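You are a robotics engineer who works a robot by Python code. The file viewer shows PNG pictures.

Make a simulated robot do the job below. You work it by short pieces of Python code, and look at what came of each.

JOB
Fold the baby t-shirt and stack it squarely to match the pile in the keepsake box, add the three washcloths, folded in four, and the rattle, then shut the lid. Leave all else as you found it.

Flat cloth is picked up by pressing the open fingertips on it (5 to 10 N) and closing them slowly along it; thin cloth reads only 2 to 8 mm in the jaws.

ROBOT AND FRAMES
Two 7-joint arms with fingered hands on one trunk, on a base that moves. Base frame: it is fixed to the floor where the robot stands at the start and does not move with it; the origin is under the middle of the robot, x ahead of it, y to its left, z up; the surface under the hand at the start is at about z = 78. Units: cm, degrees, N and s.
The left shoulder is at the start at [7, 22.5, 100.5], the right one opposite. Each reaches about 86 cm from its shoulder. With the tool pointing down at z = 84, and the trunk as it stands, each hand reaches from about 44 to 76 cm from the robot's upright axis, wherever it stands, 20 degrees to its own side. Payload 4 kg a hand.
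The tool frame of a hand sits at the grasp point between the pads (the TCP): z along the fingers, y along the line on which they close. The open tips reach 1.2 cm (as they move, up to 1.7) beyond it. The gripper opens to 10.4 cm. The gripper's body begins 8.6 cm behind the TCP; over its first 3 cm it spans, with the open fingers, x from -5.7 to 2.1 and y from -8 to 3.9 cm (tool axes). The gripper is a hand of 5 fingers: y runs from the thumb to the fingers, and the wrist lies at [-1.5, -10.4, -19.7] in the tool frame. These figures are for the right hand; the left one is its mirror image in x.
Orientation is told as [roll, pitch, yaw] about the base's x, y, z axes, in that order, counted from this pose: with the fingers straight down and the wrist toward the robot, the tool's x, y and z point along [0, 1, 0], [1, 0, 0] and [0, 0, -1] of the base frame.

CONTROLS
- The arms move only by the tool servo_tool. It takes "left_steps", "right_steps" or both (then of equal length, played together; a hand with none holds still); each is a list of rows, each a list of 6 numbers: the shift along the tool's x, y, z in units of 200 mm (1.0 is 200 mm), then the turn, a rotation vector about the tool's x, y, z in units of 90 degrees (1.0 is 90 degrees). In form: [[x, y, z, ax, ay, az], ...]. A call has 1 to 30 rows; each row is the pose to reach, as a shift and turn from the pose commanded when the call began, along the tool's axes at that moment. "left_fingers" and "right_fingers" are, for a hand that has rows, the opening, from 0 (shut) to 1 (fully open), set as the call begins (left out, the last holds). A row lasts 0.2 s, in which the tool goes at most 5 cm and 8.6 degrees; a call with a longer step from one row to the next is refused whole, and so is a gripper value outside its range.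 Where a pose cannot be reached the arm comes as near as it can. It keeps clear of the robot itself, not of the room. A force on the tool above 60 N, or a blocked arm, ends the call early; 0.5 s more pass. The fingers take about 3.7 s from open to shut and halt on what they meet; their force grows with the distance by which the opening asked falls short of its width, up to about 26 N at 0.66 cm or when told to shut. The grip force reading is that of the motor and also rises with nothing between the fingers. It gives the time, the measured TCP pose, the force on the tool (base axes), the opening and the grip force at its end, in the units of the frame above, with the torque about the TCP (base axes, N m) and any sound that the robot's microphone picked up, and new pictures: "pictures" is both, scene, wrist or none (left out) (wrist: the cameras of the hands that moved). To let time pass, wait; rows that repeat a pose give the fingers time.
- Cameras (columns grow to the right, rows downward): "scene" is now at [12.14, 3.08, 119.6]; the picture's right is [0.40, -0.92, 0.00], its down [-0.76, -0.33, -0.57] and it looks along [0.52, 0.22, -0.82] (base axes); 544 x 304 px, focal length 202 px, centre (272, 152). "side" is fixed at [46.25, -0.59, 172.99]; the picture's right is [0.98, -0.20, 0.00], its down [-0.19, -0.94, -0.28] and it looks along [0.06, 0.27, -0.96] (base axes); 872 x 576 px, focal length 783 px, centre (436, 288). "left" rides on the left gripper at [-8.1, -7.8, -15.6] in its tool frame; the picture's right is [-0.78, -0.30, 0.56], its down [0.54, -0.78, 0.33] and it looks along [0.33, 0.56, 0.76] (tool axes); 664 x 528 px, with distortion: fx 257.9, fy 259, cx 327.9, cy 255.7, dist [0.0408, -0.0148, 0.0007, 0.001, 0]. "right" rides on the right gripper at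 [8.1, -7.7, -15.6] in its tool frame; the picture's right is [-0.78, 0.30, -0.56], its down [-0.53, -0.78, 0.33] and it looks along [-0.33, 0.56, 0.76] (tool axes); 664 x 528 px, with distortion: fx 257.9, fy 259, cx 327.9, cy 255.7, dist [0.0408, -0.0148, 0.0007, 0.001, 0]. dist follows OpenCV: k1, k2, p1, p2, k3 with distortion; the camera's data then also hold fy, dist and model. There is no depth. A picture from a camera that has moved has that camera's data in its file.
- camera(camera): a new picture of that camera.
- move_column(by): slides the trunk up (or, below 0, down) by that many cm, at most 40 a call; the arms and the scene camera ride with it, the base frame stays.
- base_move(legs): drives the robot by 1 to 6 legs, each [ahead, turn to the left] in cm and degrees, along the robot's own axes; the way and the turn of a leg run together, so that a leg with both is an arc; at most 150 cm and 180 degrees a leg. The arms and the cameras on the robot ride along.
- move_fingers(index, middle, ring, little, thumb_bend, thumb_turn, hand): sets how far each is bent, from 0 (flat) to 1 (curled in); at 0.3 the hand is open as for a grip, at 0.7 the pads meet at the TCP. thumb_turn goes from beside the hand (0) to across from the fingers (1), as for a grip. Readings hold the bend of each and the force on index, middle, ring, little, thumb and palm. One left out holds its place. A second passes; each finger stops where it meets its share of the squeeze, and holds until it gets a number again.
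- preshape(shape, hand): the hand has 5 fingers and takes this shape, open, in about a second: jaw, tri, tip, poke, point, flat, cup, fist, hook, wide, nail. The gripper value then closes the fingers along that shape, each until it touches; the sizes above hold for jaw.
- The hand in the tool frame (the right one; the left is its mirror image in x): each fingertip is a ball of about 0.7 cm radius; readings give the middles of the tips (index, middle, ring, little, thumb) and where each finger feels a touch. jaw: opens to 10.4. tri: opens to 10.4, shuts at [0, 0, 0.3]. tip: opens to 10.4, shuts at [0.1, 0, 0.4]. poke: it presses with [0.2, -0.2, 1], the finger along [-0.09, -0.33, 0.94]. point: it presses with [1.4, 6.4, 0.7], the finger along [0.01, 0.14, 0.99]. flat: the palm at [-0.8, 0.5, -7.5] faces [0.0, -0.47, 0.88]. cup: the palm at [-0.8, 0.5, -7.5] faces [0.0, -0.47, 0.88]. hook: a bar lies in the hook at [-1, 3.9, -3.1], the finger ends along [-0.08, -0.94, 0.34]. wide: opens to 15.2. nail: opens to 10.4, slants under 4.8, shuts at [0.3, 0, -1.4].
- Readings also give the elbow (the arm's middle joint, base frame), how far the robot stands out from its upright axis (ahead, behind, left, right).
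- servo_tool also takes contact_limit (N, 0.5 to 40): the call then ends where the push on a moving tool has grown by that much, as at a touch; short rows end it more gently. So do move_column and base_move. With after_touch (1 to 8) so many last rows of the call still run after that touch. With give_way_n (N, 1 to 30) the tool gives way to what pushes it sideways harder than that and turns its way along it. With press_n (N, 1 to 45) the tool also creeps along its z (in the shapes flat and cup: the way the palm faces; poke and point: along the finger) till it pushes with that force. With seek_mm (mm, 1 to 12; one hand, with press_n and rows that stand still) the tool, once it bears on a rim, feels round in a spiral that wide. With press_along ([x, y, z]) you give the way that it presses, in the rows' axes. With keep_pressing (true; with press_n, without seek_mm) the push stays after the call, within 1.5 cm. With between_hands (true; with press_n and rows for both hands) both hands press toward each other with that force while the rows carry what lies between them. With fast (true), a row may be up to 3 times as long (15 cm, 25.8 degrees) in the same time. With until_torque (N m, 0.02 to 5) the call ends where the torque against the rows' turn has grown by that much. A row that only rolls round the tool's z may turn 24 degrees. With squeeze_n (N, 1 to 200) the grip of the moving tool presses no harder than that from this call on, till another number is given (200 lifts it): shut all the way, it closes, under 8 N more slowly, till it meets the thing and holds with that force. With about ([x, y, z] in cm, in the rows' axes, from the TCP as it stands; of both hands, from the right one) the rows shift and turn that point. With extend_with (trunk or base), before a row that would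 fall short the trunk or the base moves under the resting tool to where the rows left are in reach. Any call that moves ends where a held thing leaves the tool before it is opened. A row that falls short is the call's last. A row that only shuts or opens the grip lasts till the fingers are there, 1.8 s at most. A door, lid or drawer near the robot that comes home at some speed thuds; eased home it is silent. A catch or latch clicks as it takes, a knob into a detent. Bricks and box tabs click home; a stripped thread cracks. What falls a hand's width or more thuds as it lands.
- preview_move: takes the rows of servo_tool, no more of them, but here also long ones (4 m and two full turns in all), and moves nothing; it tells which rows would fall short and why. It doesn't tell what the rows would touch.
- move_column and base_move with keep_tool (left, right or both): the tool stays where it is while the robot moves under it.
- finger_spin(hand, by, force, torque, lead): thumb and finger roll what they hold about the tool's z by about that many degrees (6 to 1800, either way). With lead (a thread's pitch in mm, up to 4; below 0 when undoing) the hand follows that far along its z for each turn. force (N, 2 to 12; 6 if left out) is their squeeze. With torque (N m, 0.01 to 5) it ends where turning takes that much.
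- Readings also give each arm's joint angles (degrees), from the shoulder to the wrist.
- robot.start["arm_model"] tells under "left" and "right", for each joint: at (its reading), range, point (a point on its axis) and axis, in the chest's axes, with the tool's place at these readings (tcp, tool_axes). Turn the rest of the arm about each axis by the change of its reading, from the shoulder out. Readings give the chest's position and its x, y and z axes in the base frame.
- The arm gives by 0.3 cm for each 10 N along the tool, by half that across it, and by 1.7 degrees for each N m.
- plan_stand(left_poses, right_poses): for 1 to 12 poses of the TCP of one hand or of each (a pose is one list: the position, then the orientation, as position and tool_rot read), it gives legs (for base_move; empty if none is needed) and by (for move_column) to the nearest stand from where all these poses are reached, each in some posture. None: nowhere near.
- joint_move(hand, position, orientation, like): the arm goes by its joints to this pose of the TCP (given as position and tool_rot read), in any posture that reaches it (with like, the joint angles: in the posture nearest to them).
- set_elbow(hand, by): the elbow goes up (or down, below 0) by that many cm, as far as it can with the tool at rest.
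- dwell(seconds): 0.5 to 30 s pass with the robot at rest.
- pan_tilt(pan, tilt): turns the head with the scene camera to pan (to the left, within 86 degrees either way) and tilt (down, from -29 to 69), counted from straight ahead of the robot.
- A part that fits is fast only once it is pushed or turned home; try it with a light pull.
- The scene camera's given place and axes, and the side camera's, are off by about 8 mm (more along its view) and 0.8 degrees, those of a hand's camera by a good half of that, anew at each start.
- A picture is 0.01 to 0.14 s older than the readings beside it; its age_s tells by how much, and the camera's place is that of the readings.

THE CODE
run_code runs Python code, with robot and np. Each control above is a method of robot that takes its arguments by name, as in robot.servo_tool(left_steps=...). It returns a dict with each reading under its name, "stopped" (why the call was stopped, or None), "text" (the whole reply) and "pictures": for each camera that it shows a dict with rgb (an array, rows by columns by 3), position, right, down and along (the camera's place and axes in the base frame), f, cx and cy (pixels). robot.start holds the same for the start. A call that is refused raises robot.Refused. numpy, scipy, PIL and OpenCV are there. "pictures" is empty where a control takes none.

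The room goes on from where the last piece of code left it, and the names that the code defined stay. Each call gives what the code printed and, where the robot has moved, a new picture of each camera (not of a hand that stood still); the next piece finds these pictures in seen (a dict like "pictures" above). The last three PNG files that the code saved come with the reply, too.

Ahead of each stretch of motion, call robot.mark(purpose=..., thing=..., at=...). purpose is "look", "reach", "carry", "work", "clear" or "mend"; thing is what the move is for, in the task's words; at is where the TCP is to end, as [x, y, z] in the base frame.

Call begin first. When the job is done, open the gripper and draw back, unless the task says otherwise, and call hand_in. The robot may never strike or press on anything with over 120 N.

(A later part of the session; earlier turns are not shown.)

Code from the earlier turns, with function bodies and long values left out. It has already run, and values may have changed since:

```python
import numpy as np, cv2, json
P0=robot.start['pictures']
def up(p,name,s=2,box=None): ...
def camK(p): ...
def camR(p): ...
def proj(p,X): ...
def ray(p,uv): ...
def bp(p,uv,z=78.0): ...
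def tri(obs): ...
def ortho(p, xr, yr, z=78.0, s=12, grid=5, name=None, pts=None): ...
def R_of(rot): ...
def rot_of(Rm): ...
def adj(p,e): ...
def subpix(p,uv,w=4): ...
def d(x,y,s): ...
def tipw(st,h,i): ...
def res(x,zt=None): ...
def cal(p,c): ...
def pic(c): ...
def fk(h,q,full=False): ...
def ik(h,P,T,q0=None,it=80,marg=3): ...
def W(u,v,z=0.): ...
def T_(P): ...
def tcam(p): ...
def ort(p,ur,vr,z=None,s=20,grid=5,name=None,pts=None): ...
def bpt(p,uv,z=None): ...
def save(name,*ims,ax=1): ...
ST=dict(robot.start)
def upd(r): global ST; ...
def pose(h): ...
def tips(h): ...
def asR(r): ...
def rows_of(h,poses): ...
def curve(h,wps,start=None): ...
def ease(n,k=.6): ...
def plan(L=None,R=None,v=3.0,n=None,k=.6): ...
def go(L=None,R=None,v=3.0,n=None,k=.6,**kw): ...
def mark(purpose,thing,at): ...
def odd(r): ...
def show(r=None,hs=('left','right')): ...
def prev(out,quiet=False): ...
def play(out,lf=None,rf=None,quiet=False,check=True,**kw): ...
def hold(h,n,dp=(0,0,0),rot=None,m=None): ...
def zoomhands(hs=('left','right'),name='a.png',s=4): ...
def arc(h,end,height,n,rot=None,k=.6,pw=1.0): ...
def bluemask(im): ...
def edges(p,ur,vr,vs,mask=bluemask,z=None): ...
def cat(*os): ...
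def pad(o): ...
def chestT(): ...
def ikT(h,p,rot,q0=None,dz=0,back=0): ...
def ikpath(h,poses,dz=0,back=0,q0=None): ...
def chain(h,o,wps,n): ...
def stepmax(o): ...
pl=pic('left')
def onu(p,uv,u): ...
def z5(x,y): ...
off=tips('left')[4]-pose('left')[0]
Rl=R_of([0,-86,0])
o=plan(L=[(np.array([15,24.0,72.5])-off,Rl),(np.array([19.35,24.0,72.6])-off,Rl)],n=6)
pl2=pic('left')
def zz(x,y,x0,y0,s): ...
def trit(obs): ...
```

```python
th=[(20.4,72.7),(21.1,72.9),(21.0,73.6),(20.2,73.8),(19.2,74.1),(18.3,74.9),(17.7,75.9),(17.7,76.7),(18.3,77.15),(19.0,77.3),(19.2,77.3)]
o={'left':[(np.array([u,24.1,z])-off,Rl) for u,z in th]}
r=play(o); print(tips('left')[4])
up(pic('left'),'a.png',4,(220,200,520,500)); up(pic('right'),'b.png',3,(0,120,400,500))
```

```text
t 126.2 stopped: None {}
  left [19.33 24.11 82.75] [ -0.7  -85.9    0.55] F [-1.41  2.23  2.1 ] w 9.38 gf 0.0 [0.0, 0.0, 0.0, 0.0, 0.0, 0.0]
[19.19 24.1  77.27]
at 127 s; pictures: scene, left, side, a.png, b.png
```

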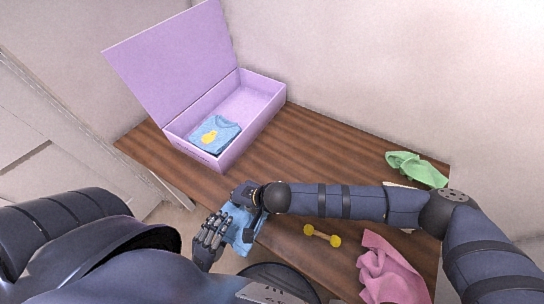

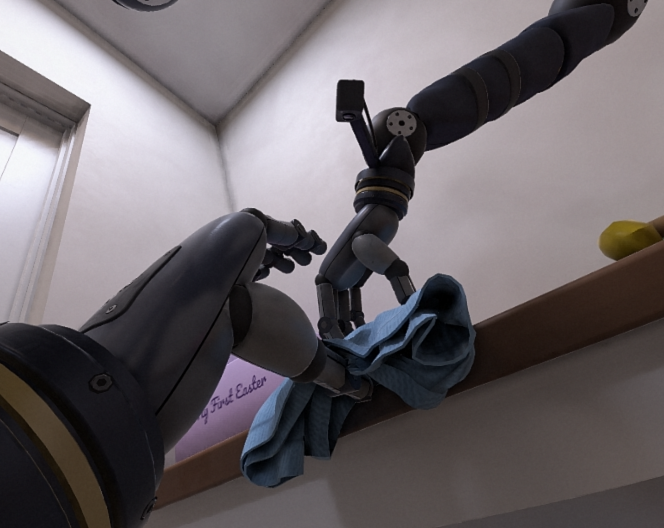

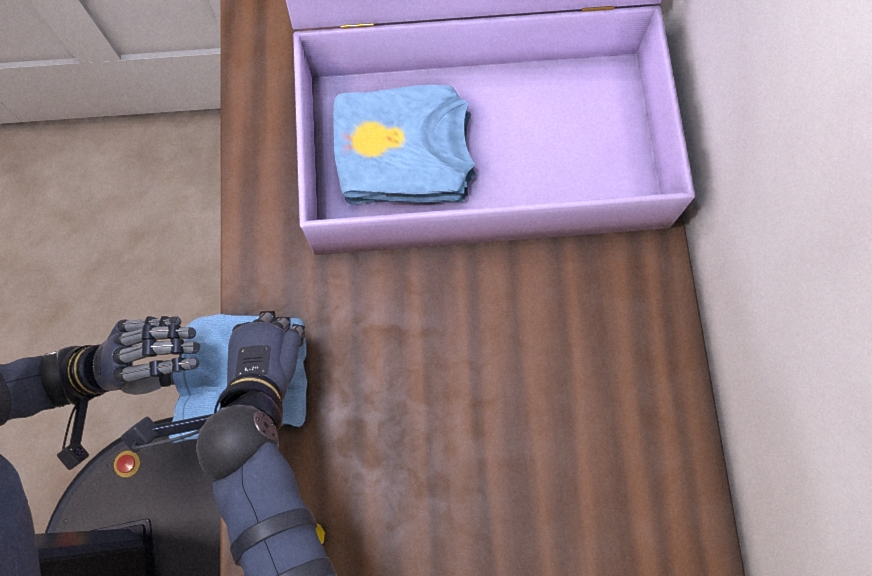

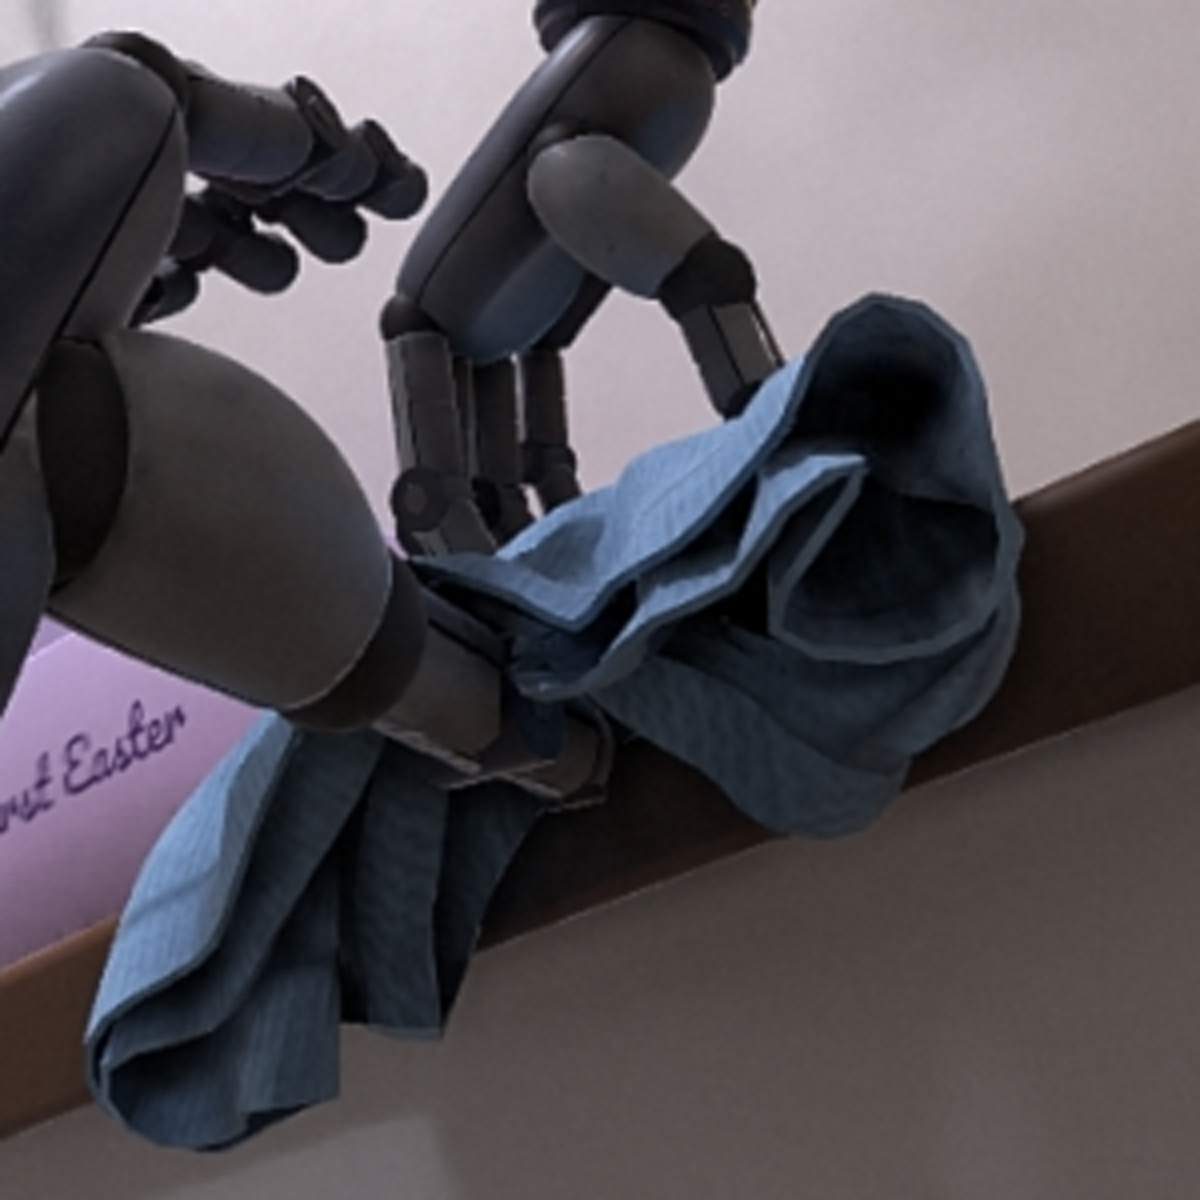

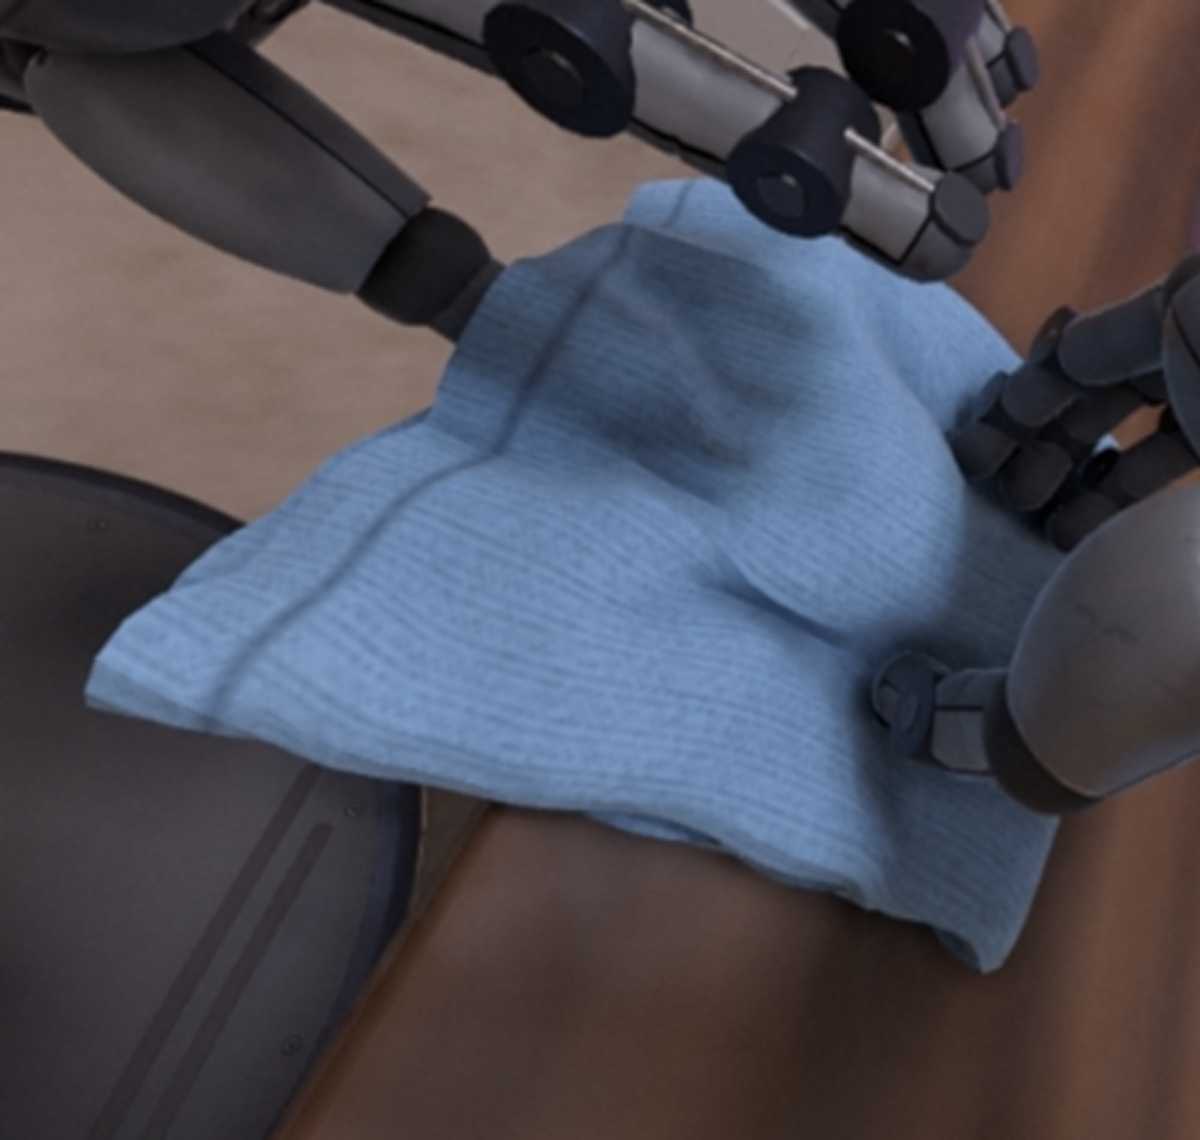

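```python
mark('work','baby t-shirt',(18.95,24.1,78.4))
o={'left':hold('left',18,(-0.4,0,-4.35),m=16)}
r=play(o,lf=0,squeeze_n=14); print(tips('left'),ST['left_fingertips'])
up(pic('left'),'a.png',4,(220,200,520,500)); up(pic('right'),'b.png',3,(0,120,400,500))
```

```text
t 130.7 stopped: None {}
  left [18.9  24.05 78.54] [  1.3  -86.2   -1.45] F [-0.08  2.11  7.5 ] w 0.0 gf 13.8 [0.1, 0.0, 0.0, 0.1, 0.0, 0.0]
[[19.29 23.56 78.96]
 [19.58 25.29 78.85]
 [18.95 26.85 78.74]
 [18.   28.4  82.93]
 [19.22 24.11 77.43]] [[-0.49, 0.45, 0.36], [1.24, 0.35, 0.65], [2.8, 0.2, 0.03], [4.35, 4.31, -1.2], [0.06, -1.09, 0.39]]
at 131 s; pictures: scene, left, side, a.png, b.png
```

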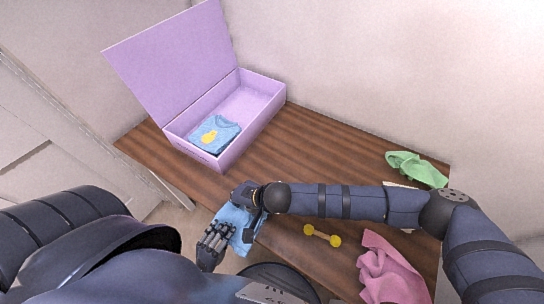

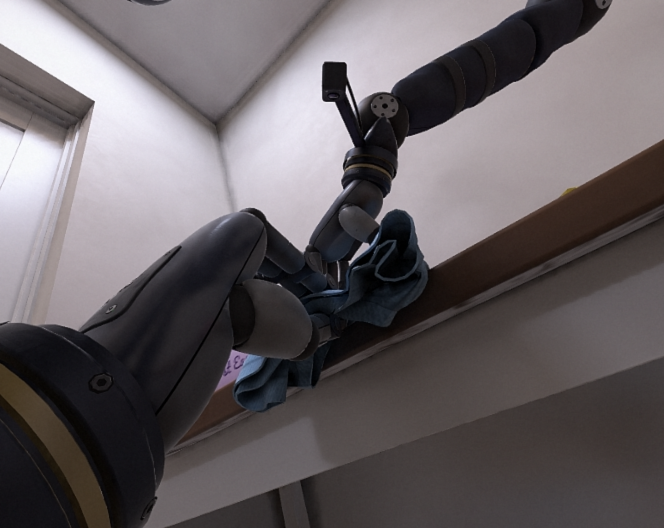

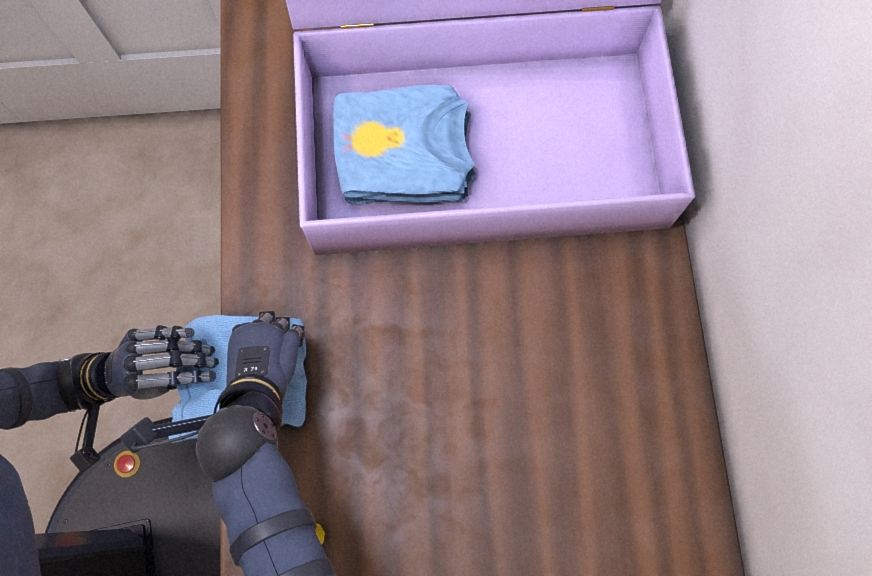

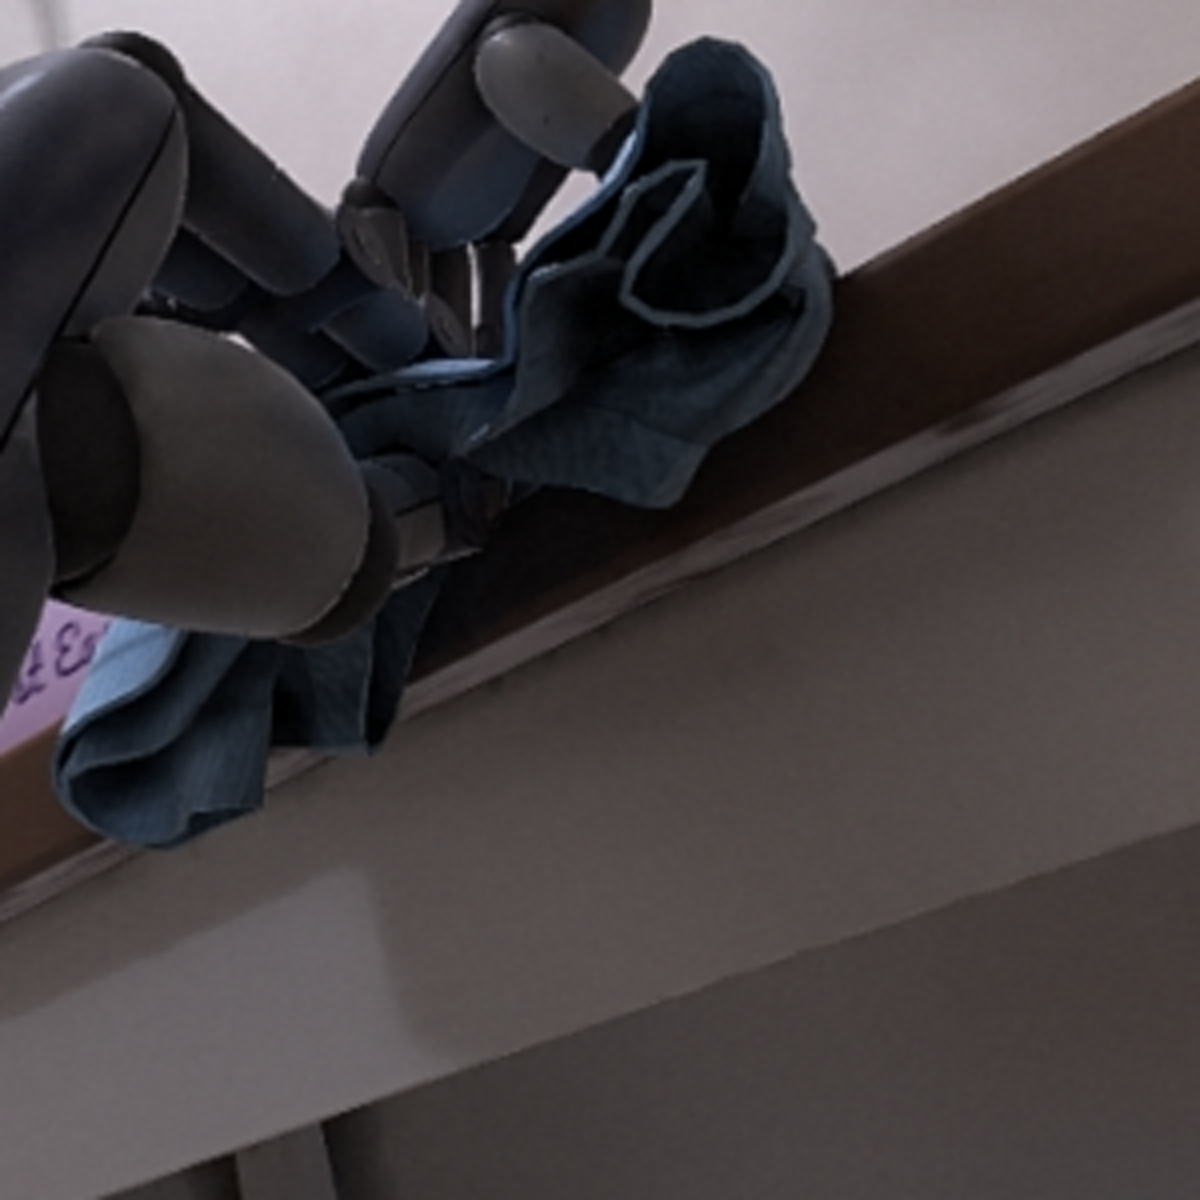

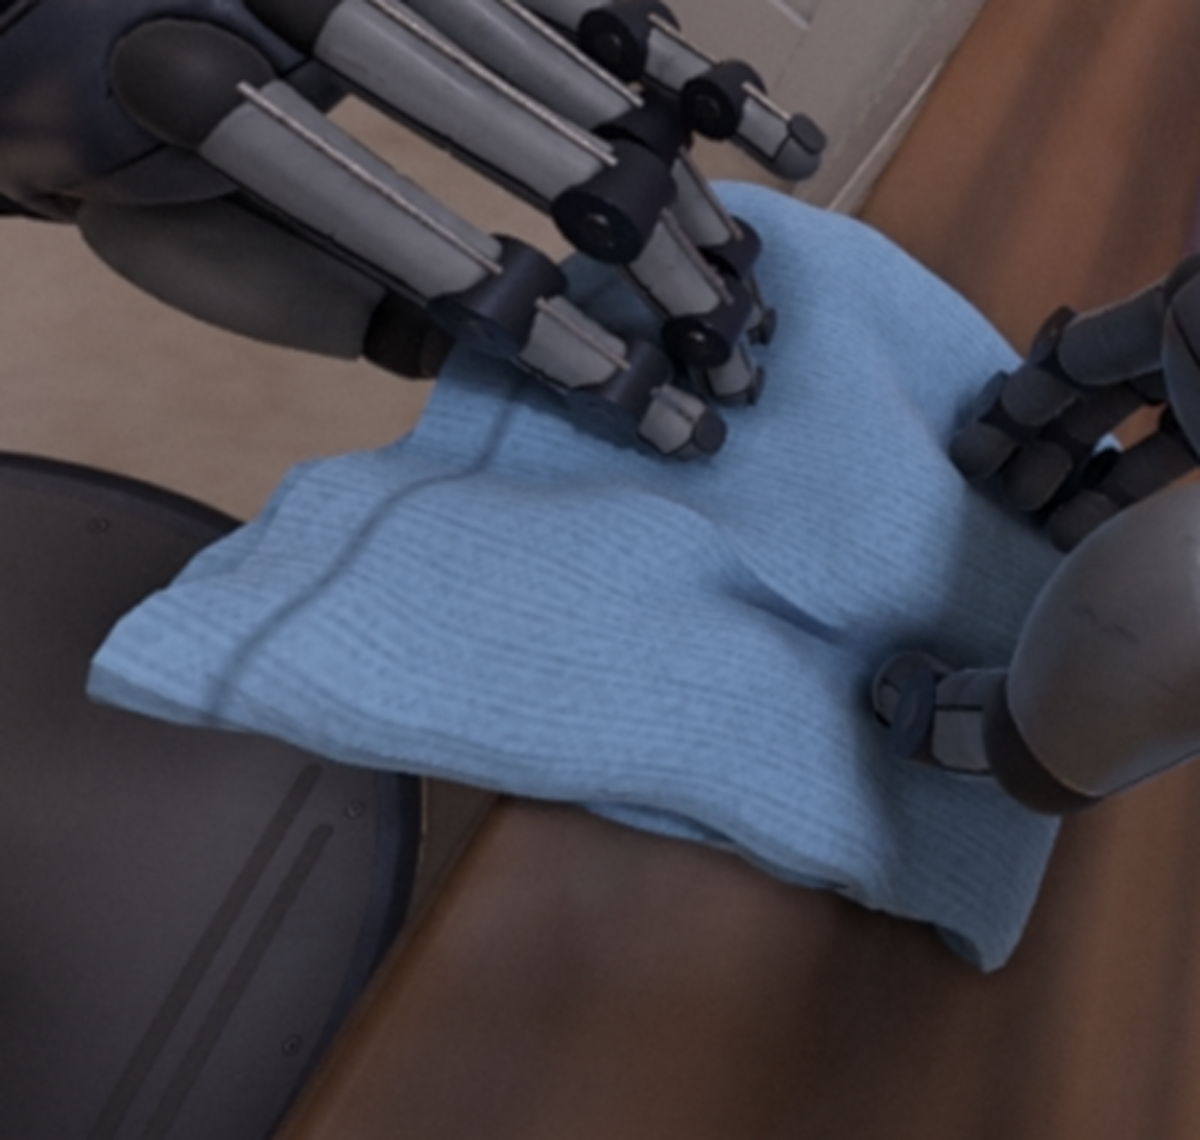

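```python
def timed(h,wps,n,wait=0,k=.6,start=None):
    c,_=curve(h,wps,start); s=pose(h) if start is None else (np.array(start[0],float),asR(start[1]))
    return [s]*wait+[c(a) for a in ease(n,k)]
o=pad({'right':timed('right',[((26.5,23.6,84),[0,-1,88]),((36,10,90),[0,0,50]),((46,-4,96),[0,0,0])],16),
       'left':timed('left',[((19.3,24.1,80.5),[0,-84,0]),((25,24.3,86.5),[0,-64,0]),((36,25,91.5),[0,-40,0]),((44,26.5,97),[0,-18,0]),((44,32,102.5),[0,-6,0]),((41,46,103),[0,-3,0]),((39.5,52.3,101),[0,-3,0])],24,wait=6)})
stepmax(o); prev(o)
```

```text
right 4.136535195429264 7.708311741463362
left 4.094315775833523 6.605892086264655
left hand would fall short: row 18, 19, 20, 21, 22, 23, 24, 25, 26, 27, 28, 29, 30 (row 18: joint 4, 5 at its end (1 is at the shoulder); short by 1.7 cm and 3.0 degrees; another posture of the arm reaches the last pose; with extend_with the robot looks for a place from which the rows are in reach)
at 131 s; pictures: scene, side
```

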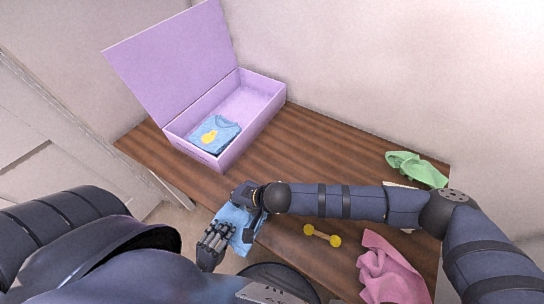

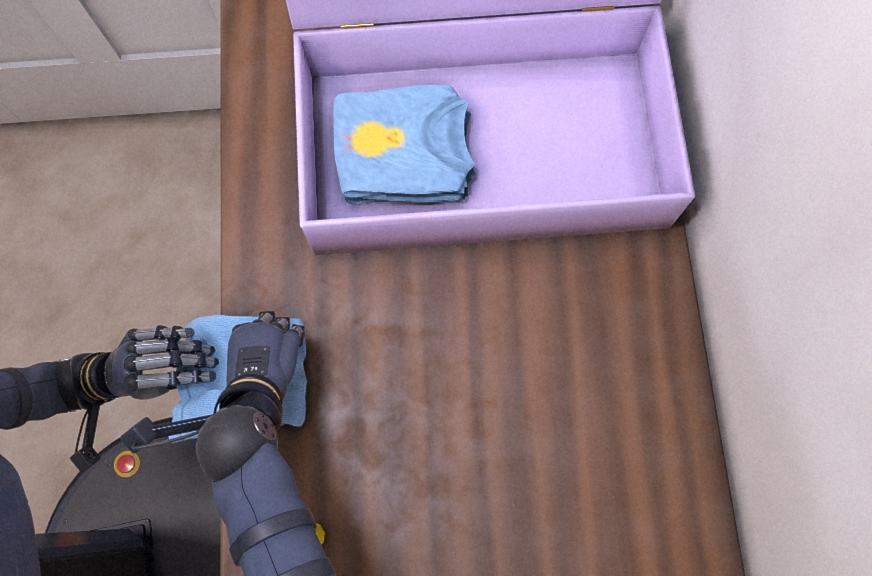

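```python
print(ST['left_joint angles'],T_(ST['left_elbow']))
cands={
'A':[((19.3,24.1,80.5),[0,-84,0]),((23,25,87),[0,-64,0]),((24,34,93),[0,-45,0]),((27,46,101),[0,-25,0]),((39.5,52.3,102),[0,-3,0])],
'B':[((19.3,24.1,80.5),[0,-84,0]),((25,24.3,86.5),[0,-64,0]),((40,25,91.5),[0,-45,0]),((52,27,98),[0,-25,0]),((52,36,103),[0,-10,0]),((41,52.3,102),[0,-3,0])],
'C':[((19.3,24.1,80.5),[0,-84,0]),((23,25,87),[0,-64,0]),((22,40,92),[0,-40,0]),((24,52,101),[0,-20,0]),((39.5,52.3,102),[0,-3,0])],
'D':[((19.3,24.1,80.5),[0,-84,0]),((23,25,87),[0,-64,-10]),((26,31,93),[0,-40,-30]),((32,40,102),[0,-15,-30]),((39.5,52.3,102),[0,-3,0])],
}
for k,w in cands.items():
    print(k); prev({'right':timed('right',[((26.5,23.6,84),[0,-1,88]),((36,10,90),[0,0,50]),((46,-4,96),[0,0,0])],16)+[(np.array([46,-4,96.]),R_of([0,0,0]))]*14,'left':timed('left',w,24,wait=6)})
```

```text
[-40.2, -6.5, 14.8, 74.7, 163.5, -92.2, -163.6] [-15.13  17.46  96.1 ]
A
every row is in reach
B
left hand would fall short: row 19, 20, 21, 22, 23, 24, 25, 26, 27, 28, 29, 30 (row 19: joint 5 at its end (1 is at the shoulder); short by 3.6 cm and 5.0 degrees; another posture of the arm reaches the last pose; with extend_with the robot looks for a place from which the rows are in reach)
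C
every row is in reach
D
every row is in reach
at 131 s; pictures: scene, side
```

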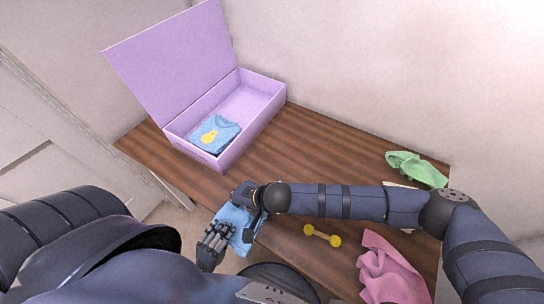

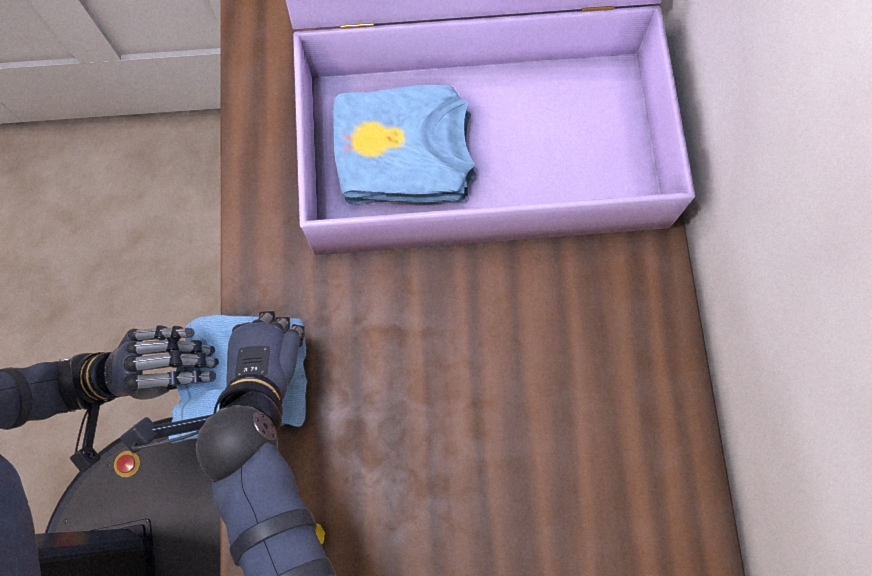

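```python
w=[((19.3,24.1,80.5),[0,-84,0]),((23,25,87),[0,-64,0]),((24,34,94),[0,-45,0]),((27.5,46,102.5),[0,-25,0]),((39.5,52.3,103),[0,-3,0])]
o=pad({'right':timed('right',[((26.5,23.6,84),[0,-1,88]),((36,10,90),[0,0,50]),((46,-4,96),[0,0,0])],16),'left':timed('left',w,24,wait=6)})
lay=timed('left',[((38.5,52.3,95),[0,-3,0]),((45,52.3,91),[0,12,0]),((50,52.3,84),[0,30,0])],12,start=o['left'][-1])
stepmax(o)
prev(pad({'right':o['right'],'left':o['left']+lay}))
mark('carry','baby t-shirt',(39.5,52.3,103))
r=play(o); print(ST['left_joint angles'],T_(ST['left_elbow']))
up(pic('left'),'a.png',3,(200,150,560,528)); up(pic('scene'),'b.png',8,(140,50,290,180))
```

```text
right 4.136535195429264 7.708311741463362
left 3.235568394247379 4.723293900282705
left hand would fall short: row 14, 15 (row 14: joint 1, 4 at its end (1 is at the shoulder); short by 1.1 cm and 1.0 degrees; another posture of the arm reaches the last pose; with extend_with the robot looks for a place from which the rows are in reach)
left hand would fall short: row 19, 20, 21 (row 19: joint 1, 4 at its end (1 is at the shoulder); short by 1.1 cm and 1.0 degrees; another posture of the arm reaches the last pose; with extend_with the robot looks for a place from which the rows are in reach)
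Traceback (most recent call last):
  File "code56", line 8, in <module>
    r=play(o); print(ST['left_joint angles'],T_(ST['left_elbow']))
  File "code9", line 16, in play
    if check and not prev(out,True): raise RuntimeError('not in reach; nothing moved')
                                     ^^^^^^^^^^^^^^^^^^^^^^^^^^^^^^^^^^^^^^^^^^^^^^^^^
RuntimeError: not in reach; nothing moved
at 131 s; pictures: scene, side
```

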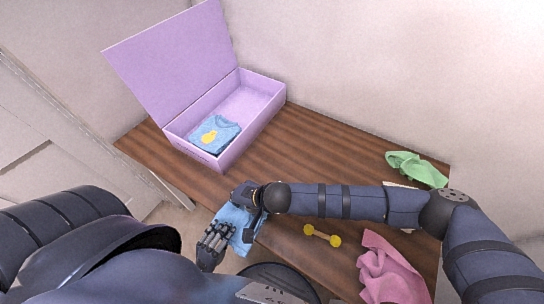

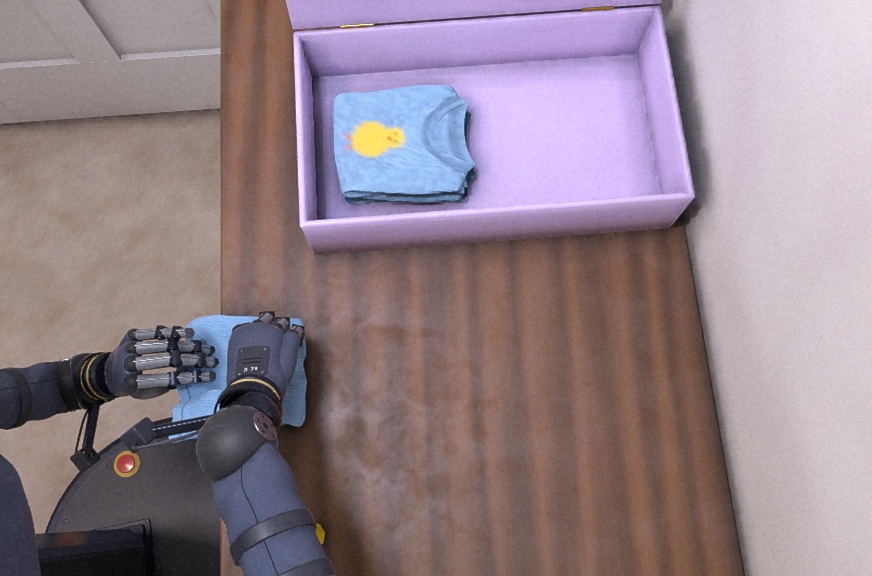

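```python
w=[((19.3,24.1,80.5),[0,-84,0]),((23,25,87),[0,-64,-6]),((24,36,93.5),[0,-45,-18]),((27.5,48,102.5),[0,-24,-16]),((39.5,52.3,103),[0,-3,0])]
o=pad({'right':timed('right',[((26.5,23.6,84),[0,-1,88]),((36,10,90),[0,0,50]),((46,-4,96),[0,0,0])],16),'left':timed('left',w,24,wait=6)})
lay=timed('left',[((38.5,52.3,95),[0,-3,0]),((45,52.3,91),[0,12,0]),((50,52.3,84),[0,30,0])],12,start=o['left'][-1])
prev(pad({'right':o['right'],'left':o['left']+lay}))
mark('carry','baby t-shirt',(39.5,52.3,103))
r=play(o); print(ST['left_joint angles'],T_(ST['left_elbow']))
up(pic('left'),'a.png',3,(200,150,560,528)); up(pic('scene'),'b.png',8,(140,50,290,180))
```

```text
left hand would fall short: row 29, 30 (row 29: joint 1 at its end (1 is at the shoulder); short by 2.7 cm and 6.0 degrees; another posture of the arm reaches the last pose; with extend_with the robot looks for a place from which the rows are in reach)
t 137.6 stopped: None {}
  right [46.09 -4.01 95.83] [0.4  0.1  0.05] F [ 0.95  0.43 -0.9 ] w 6.41 gf 0.1 [0.0, 0.1, 0.0, 0.0, 0.0, 0.1]
  left [ 39.49  52.58 102.68] [-0.1  -2.7   0.45] F [0.11 2.23 0.1 ] w 0.0 gf 14.7 [0.1, 0.0, 0.0, 0.0, 0.1, 0.0]
[-47.4, 79.4, 52.0, 112.1, 80.0, -57.0, 7.8] [ -2.79  55.31 118.6 ]
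at 139 s; pictures: scene, right, left, side, a.png, b.png
```

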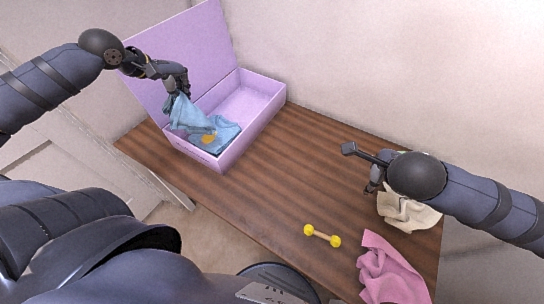

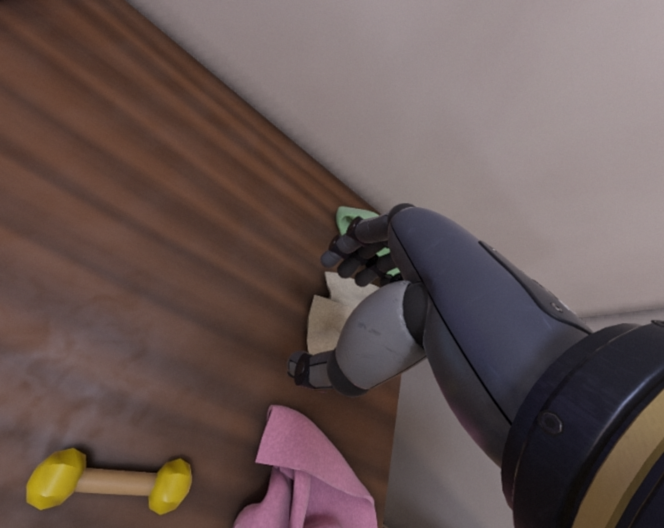

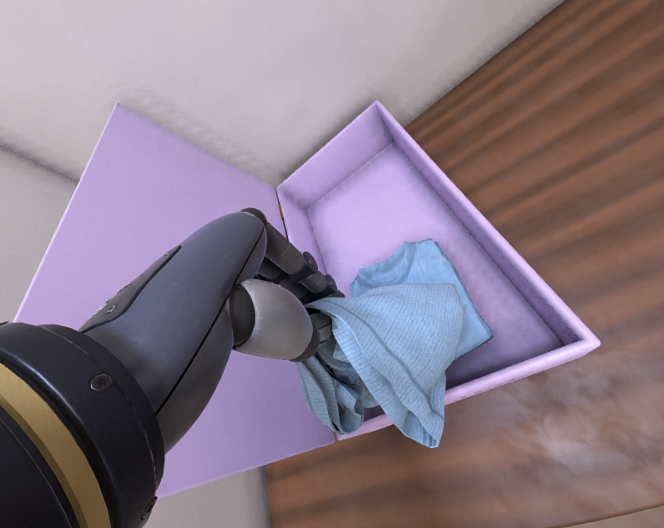

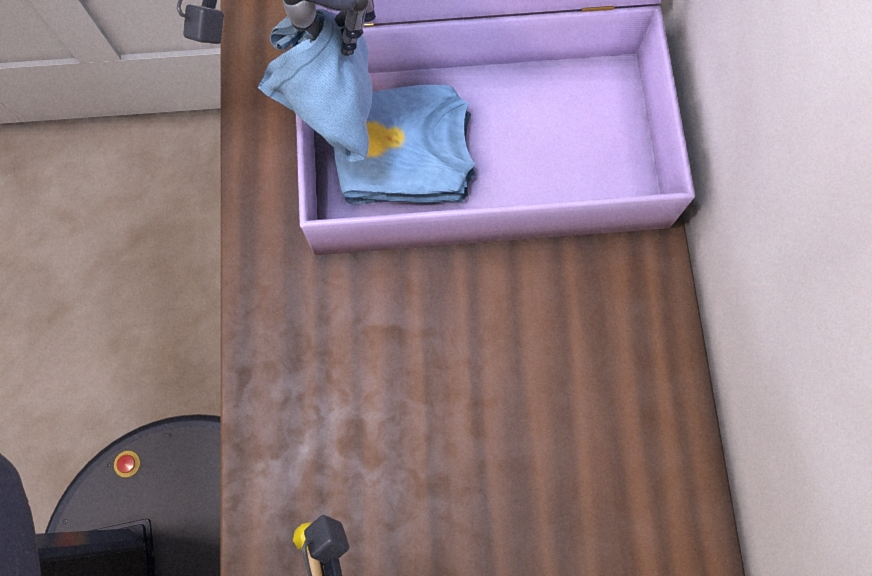

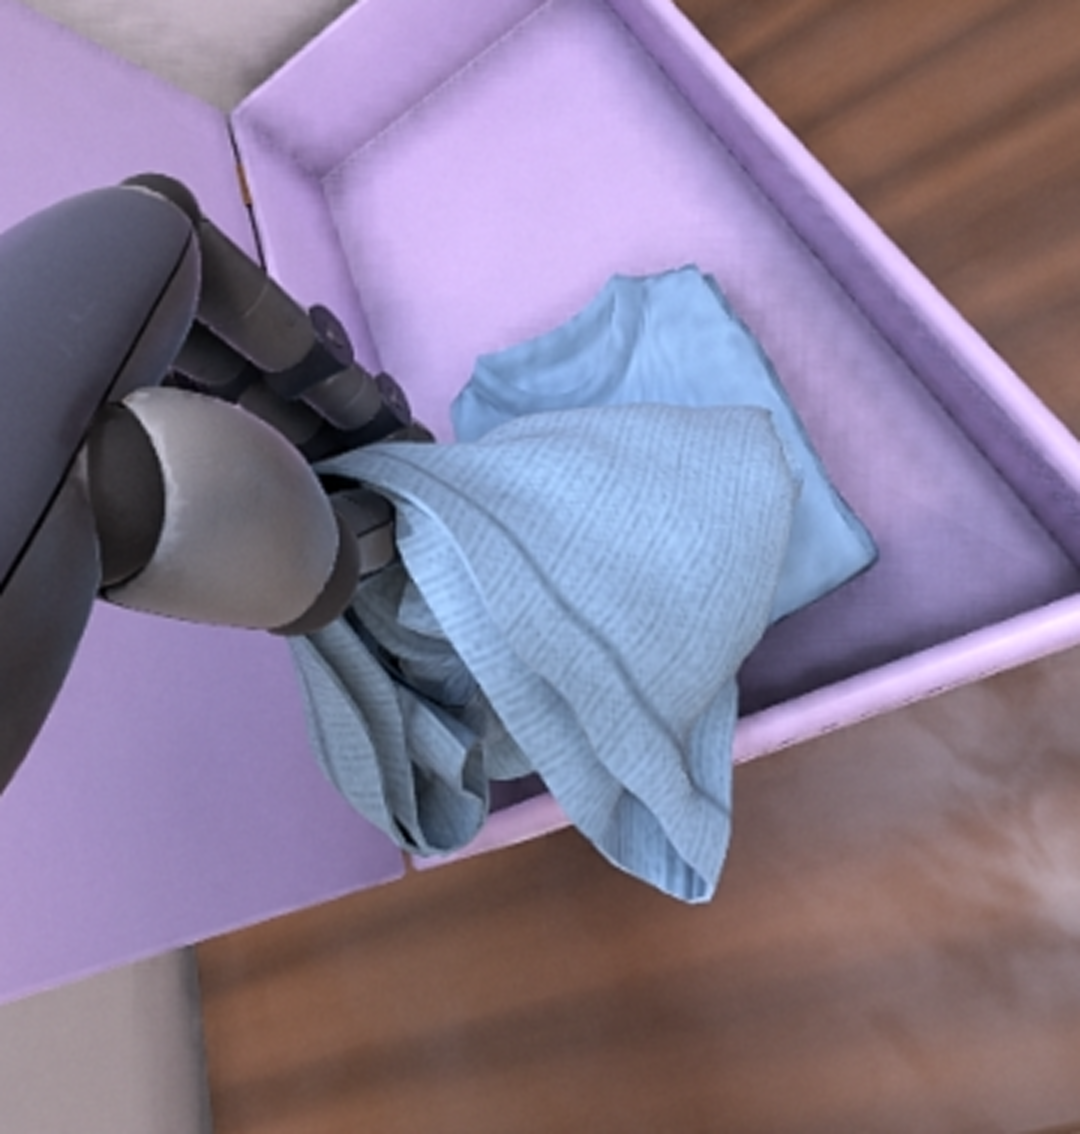

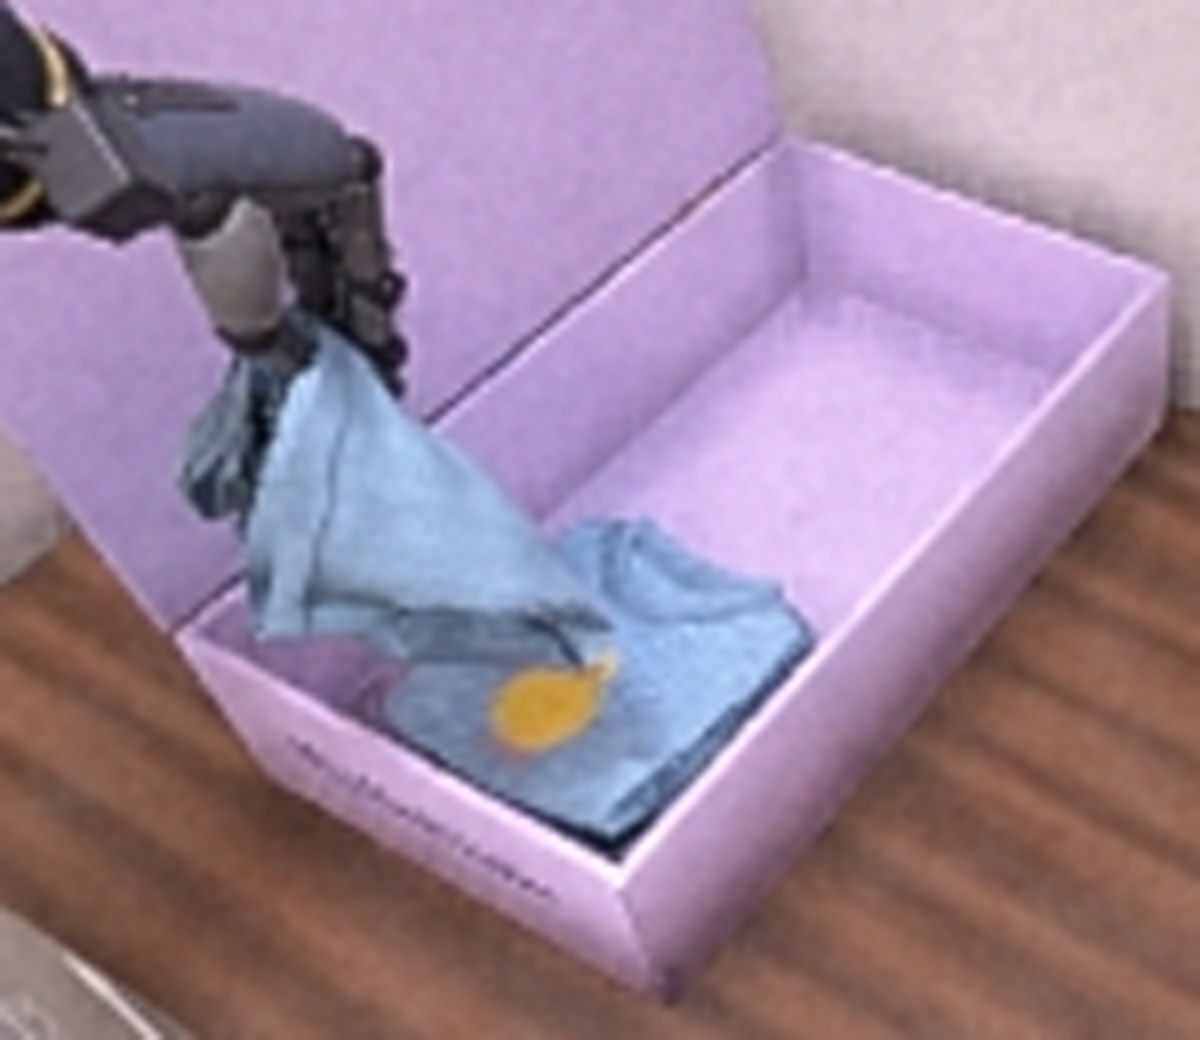

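```python
pl=pic('left');ps=pic('side');pc=pic('scene')
print('lowest right corner',trit([(ps,(366,157)),(pc,zz(612,635,140,50,8)),(pl,zz(775,410,200,150,3))]))
print('right wing',trit([(ps,(259,87)),(pc,zz(258,632,140,50,8)),(pl,zz(705,903,200,150,3))]))
print('lid far top',trit([(pl,(116,102)),(cal(P0['left'],'left'),d(116,228,2)),(pc,(218,-1))]))
print('lid near top',T_(ray(pc,(101,51))[0]),tcam(pc)['position'],onu(pc,[(101,51)],32.4))
for nm,w in {'a':[((39,52.3,95),[0,10,0]),((45,52.3,91),[0,30,0]),((49.5,52.3,83.5),[0,45,0])],
             'b':[((46,52.3,98),[0,0,0]),((42,52.3,94),[0,20,0]),((45,52.3,91),[0,30,0]),((49.5,52.3,83.5),[0,45,0])],
             'c':[((39,52.3,95),[0,-3,0]),((45,52.3,91),[0,0,0]),((49.5,52.3,83.5),[0,40,0])]}.items():
    print(nm); prev(plan(L=w,v=2))
```

```text
lowest right corner (array([40.47, 44.87, 91.63]), [[-1.1, 1.0], [-0.2, 0.3], [-2.5, -2.0]])
right wing (array([30.04, 50.79, 98.46]), [[-0.1, -0.5], [-0.6, 0.2], [0.9, -4.2]])
lid far top (array([ 75.92,  67.63, 115.12]), [[6.0, -0.4], [-0.3, 1.1], [-1.3, -1.7]])
lid near top [ 0.28  0.88 -0.38] [ 11.93   5.27 142.44] [[ 32.4   68.93 115.28]]
a
every row is in reach
b
every row is in reach
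c
every row is in reach
at 140 s; pictures: scene, side
```

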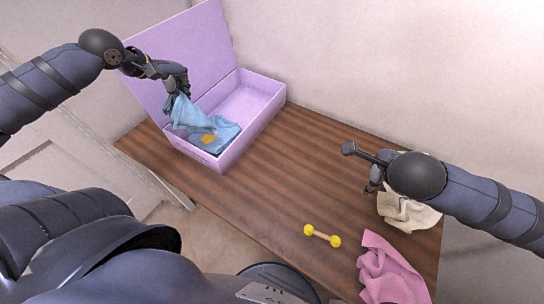

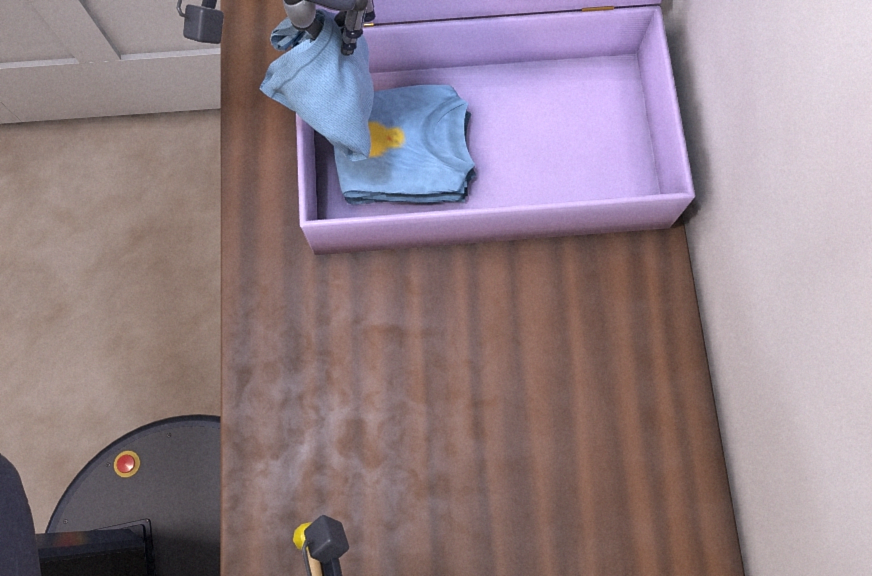

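```python
mark('carry','baby t-shirt',(41.5,52.4,97))
o=plan(L=[((41.5,52.4,97),[0,55,0])],v=2.8)
r=play(o); print(ST['left_joint angles'],T_(ST['left_elbow']))
up(pic('left'),'a.png',3,(200,150,560,528)); up(pic('scene'),'b.png',8,(140,50,290,180))
```

```text
t 142.8 stopped: None {}
  left [41.55 52.31 97.02] [ 0.1  54.7   0.05] F [ 1.04  5.08 -0.6 ] w 0.0 gf 13.8 [0.0, 0.1, 0.1, 0.0, 0.0, 0.0]
[-66.3, 137.4, 25.9, 62.4, 129.5, -78.3, -8.4] [ 24.43  47.82 130.9 ]
at 144 s; pictures: scene, left, side, a.png, b.png
```

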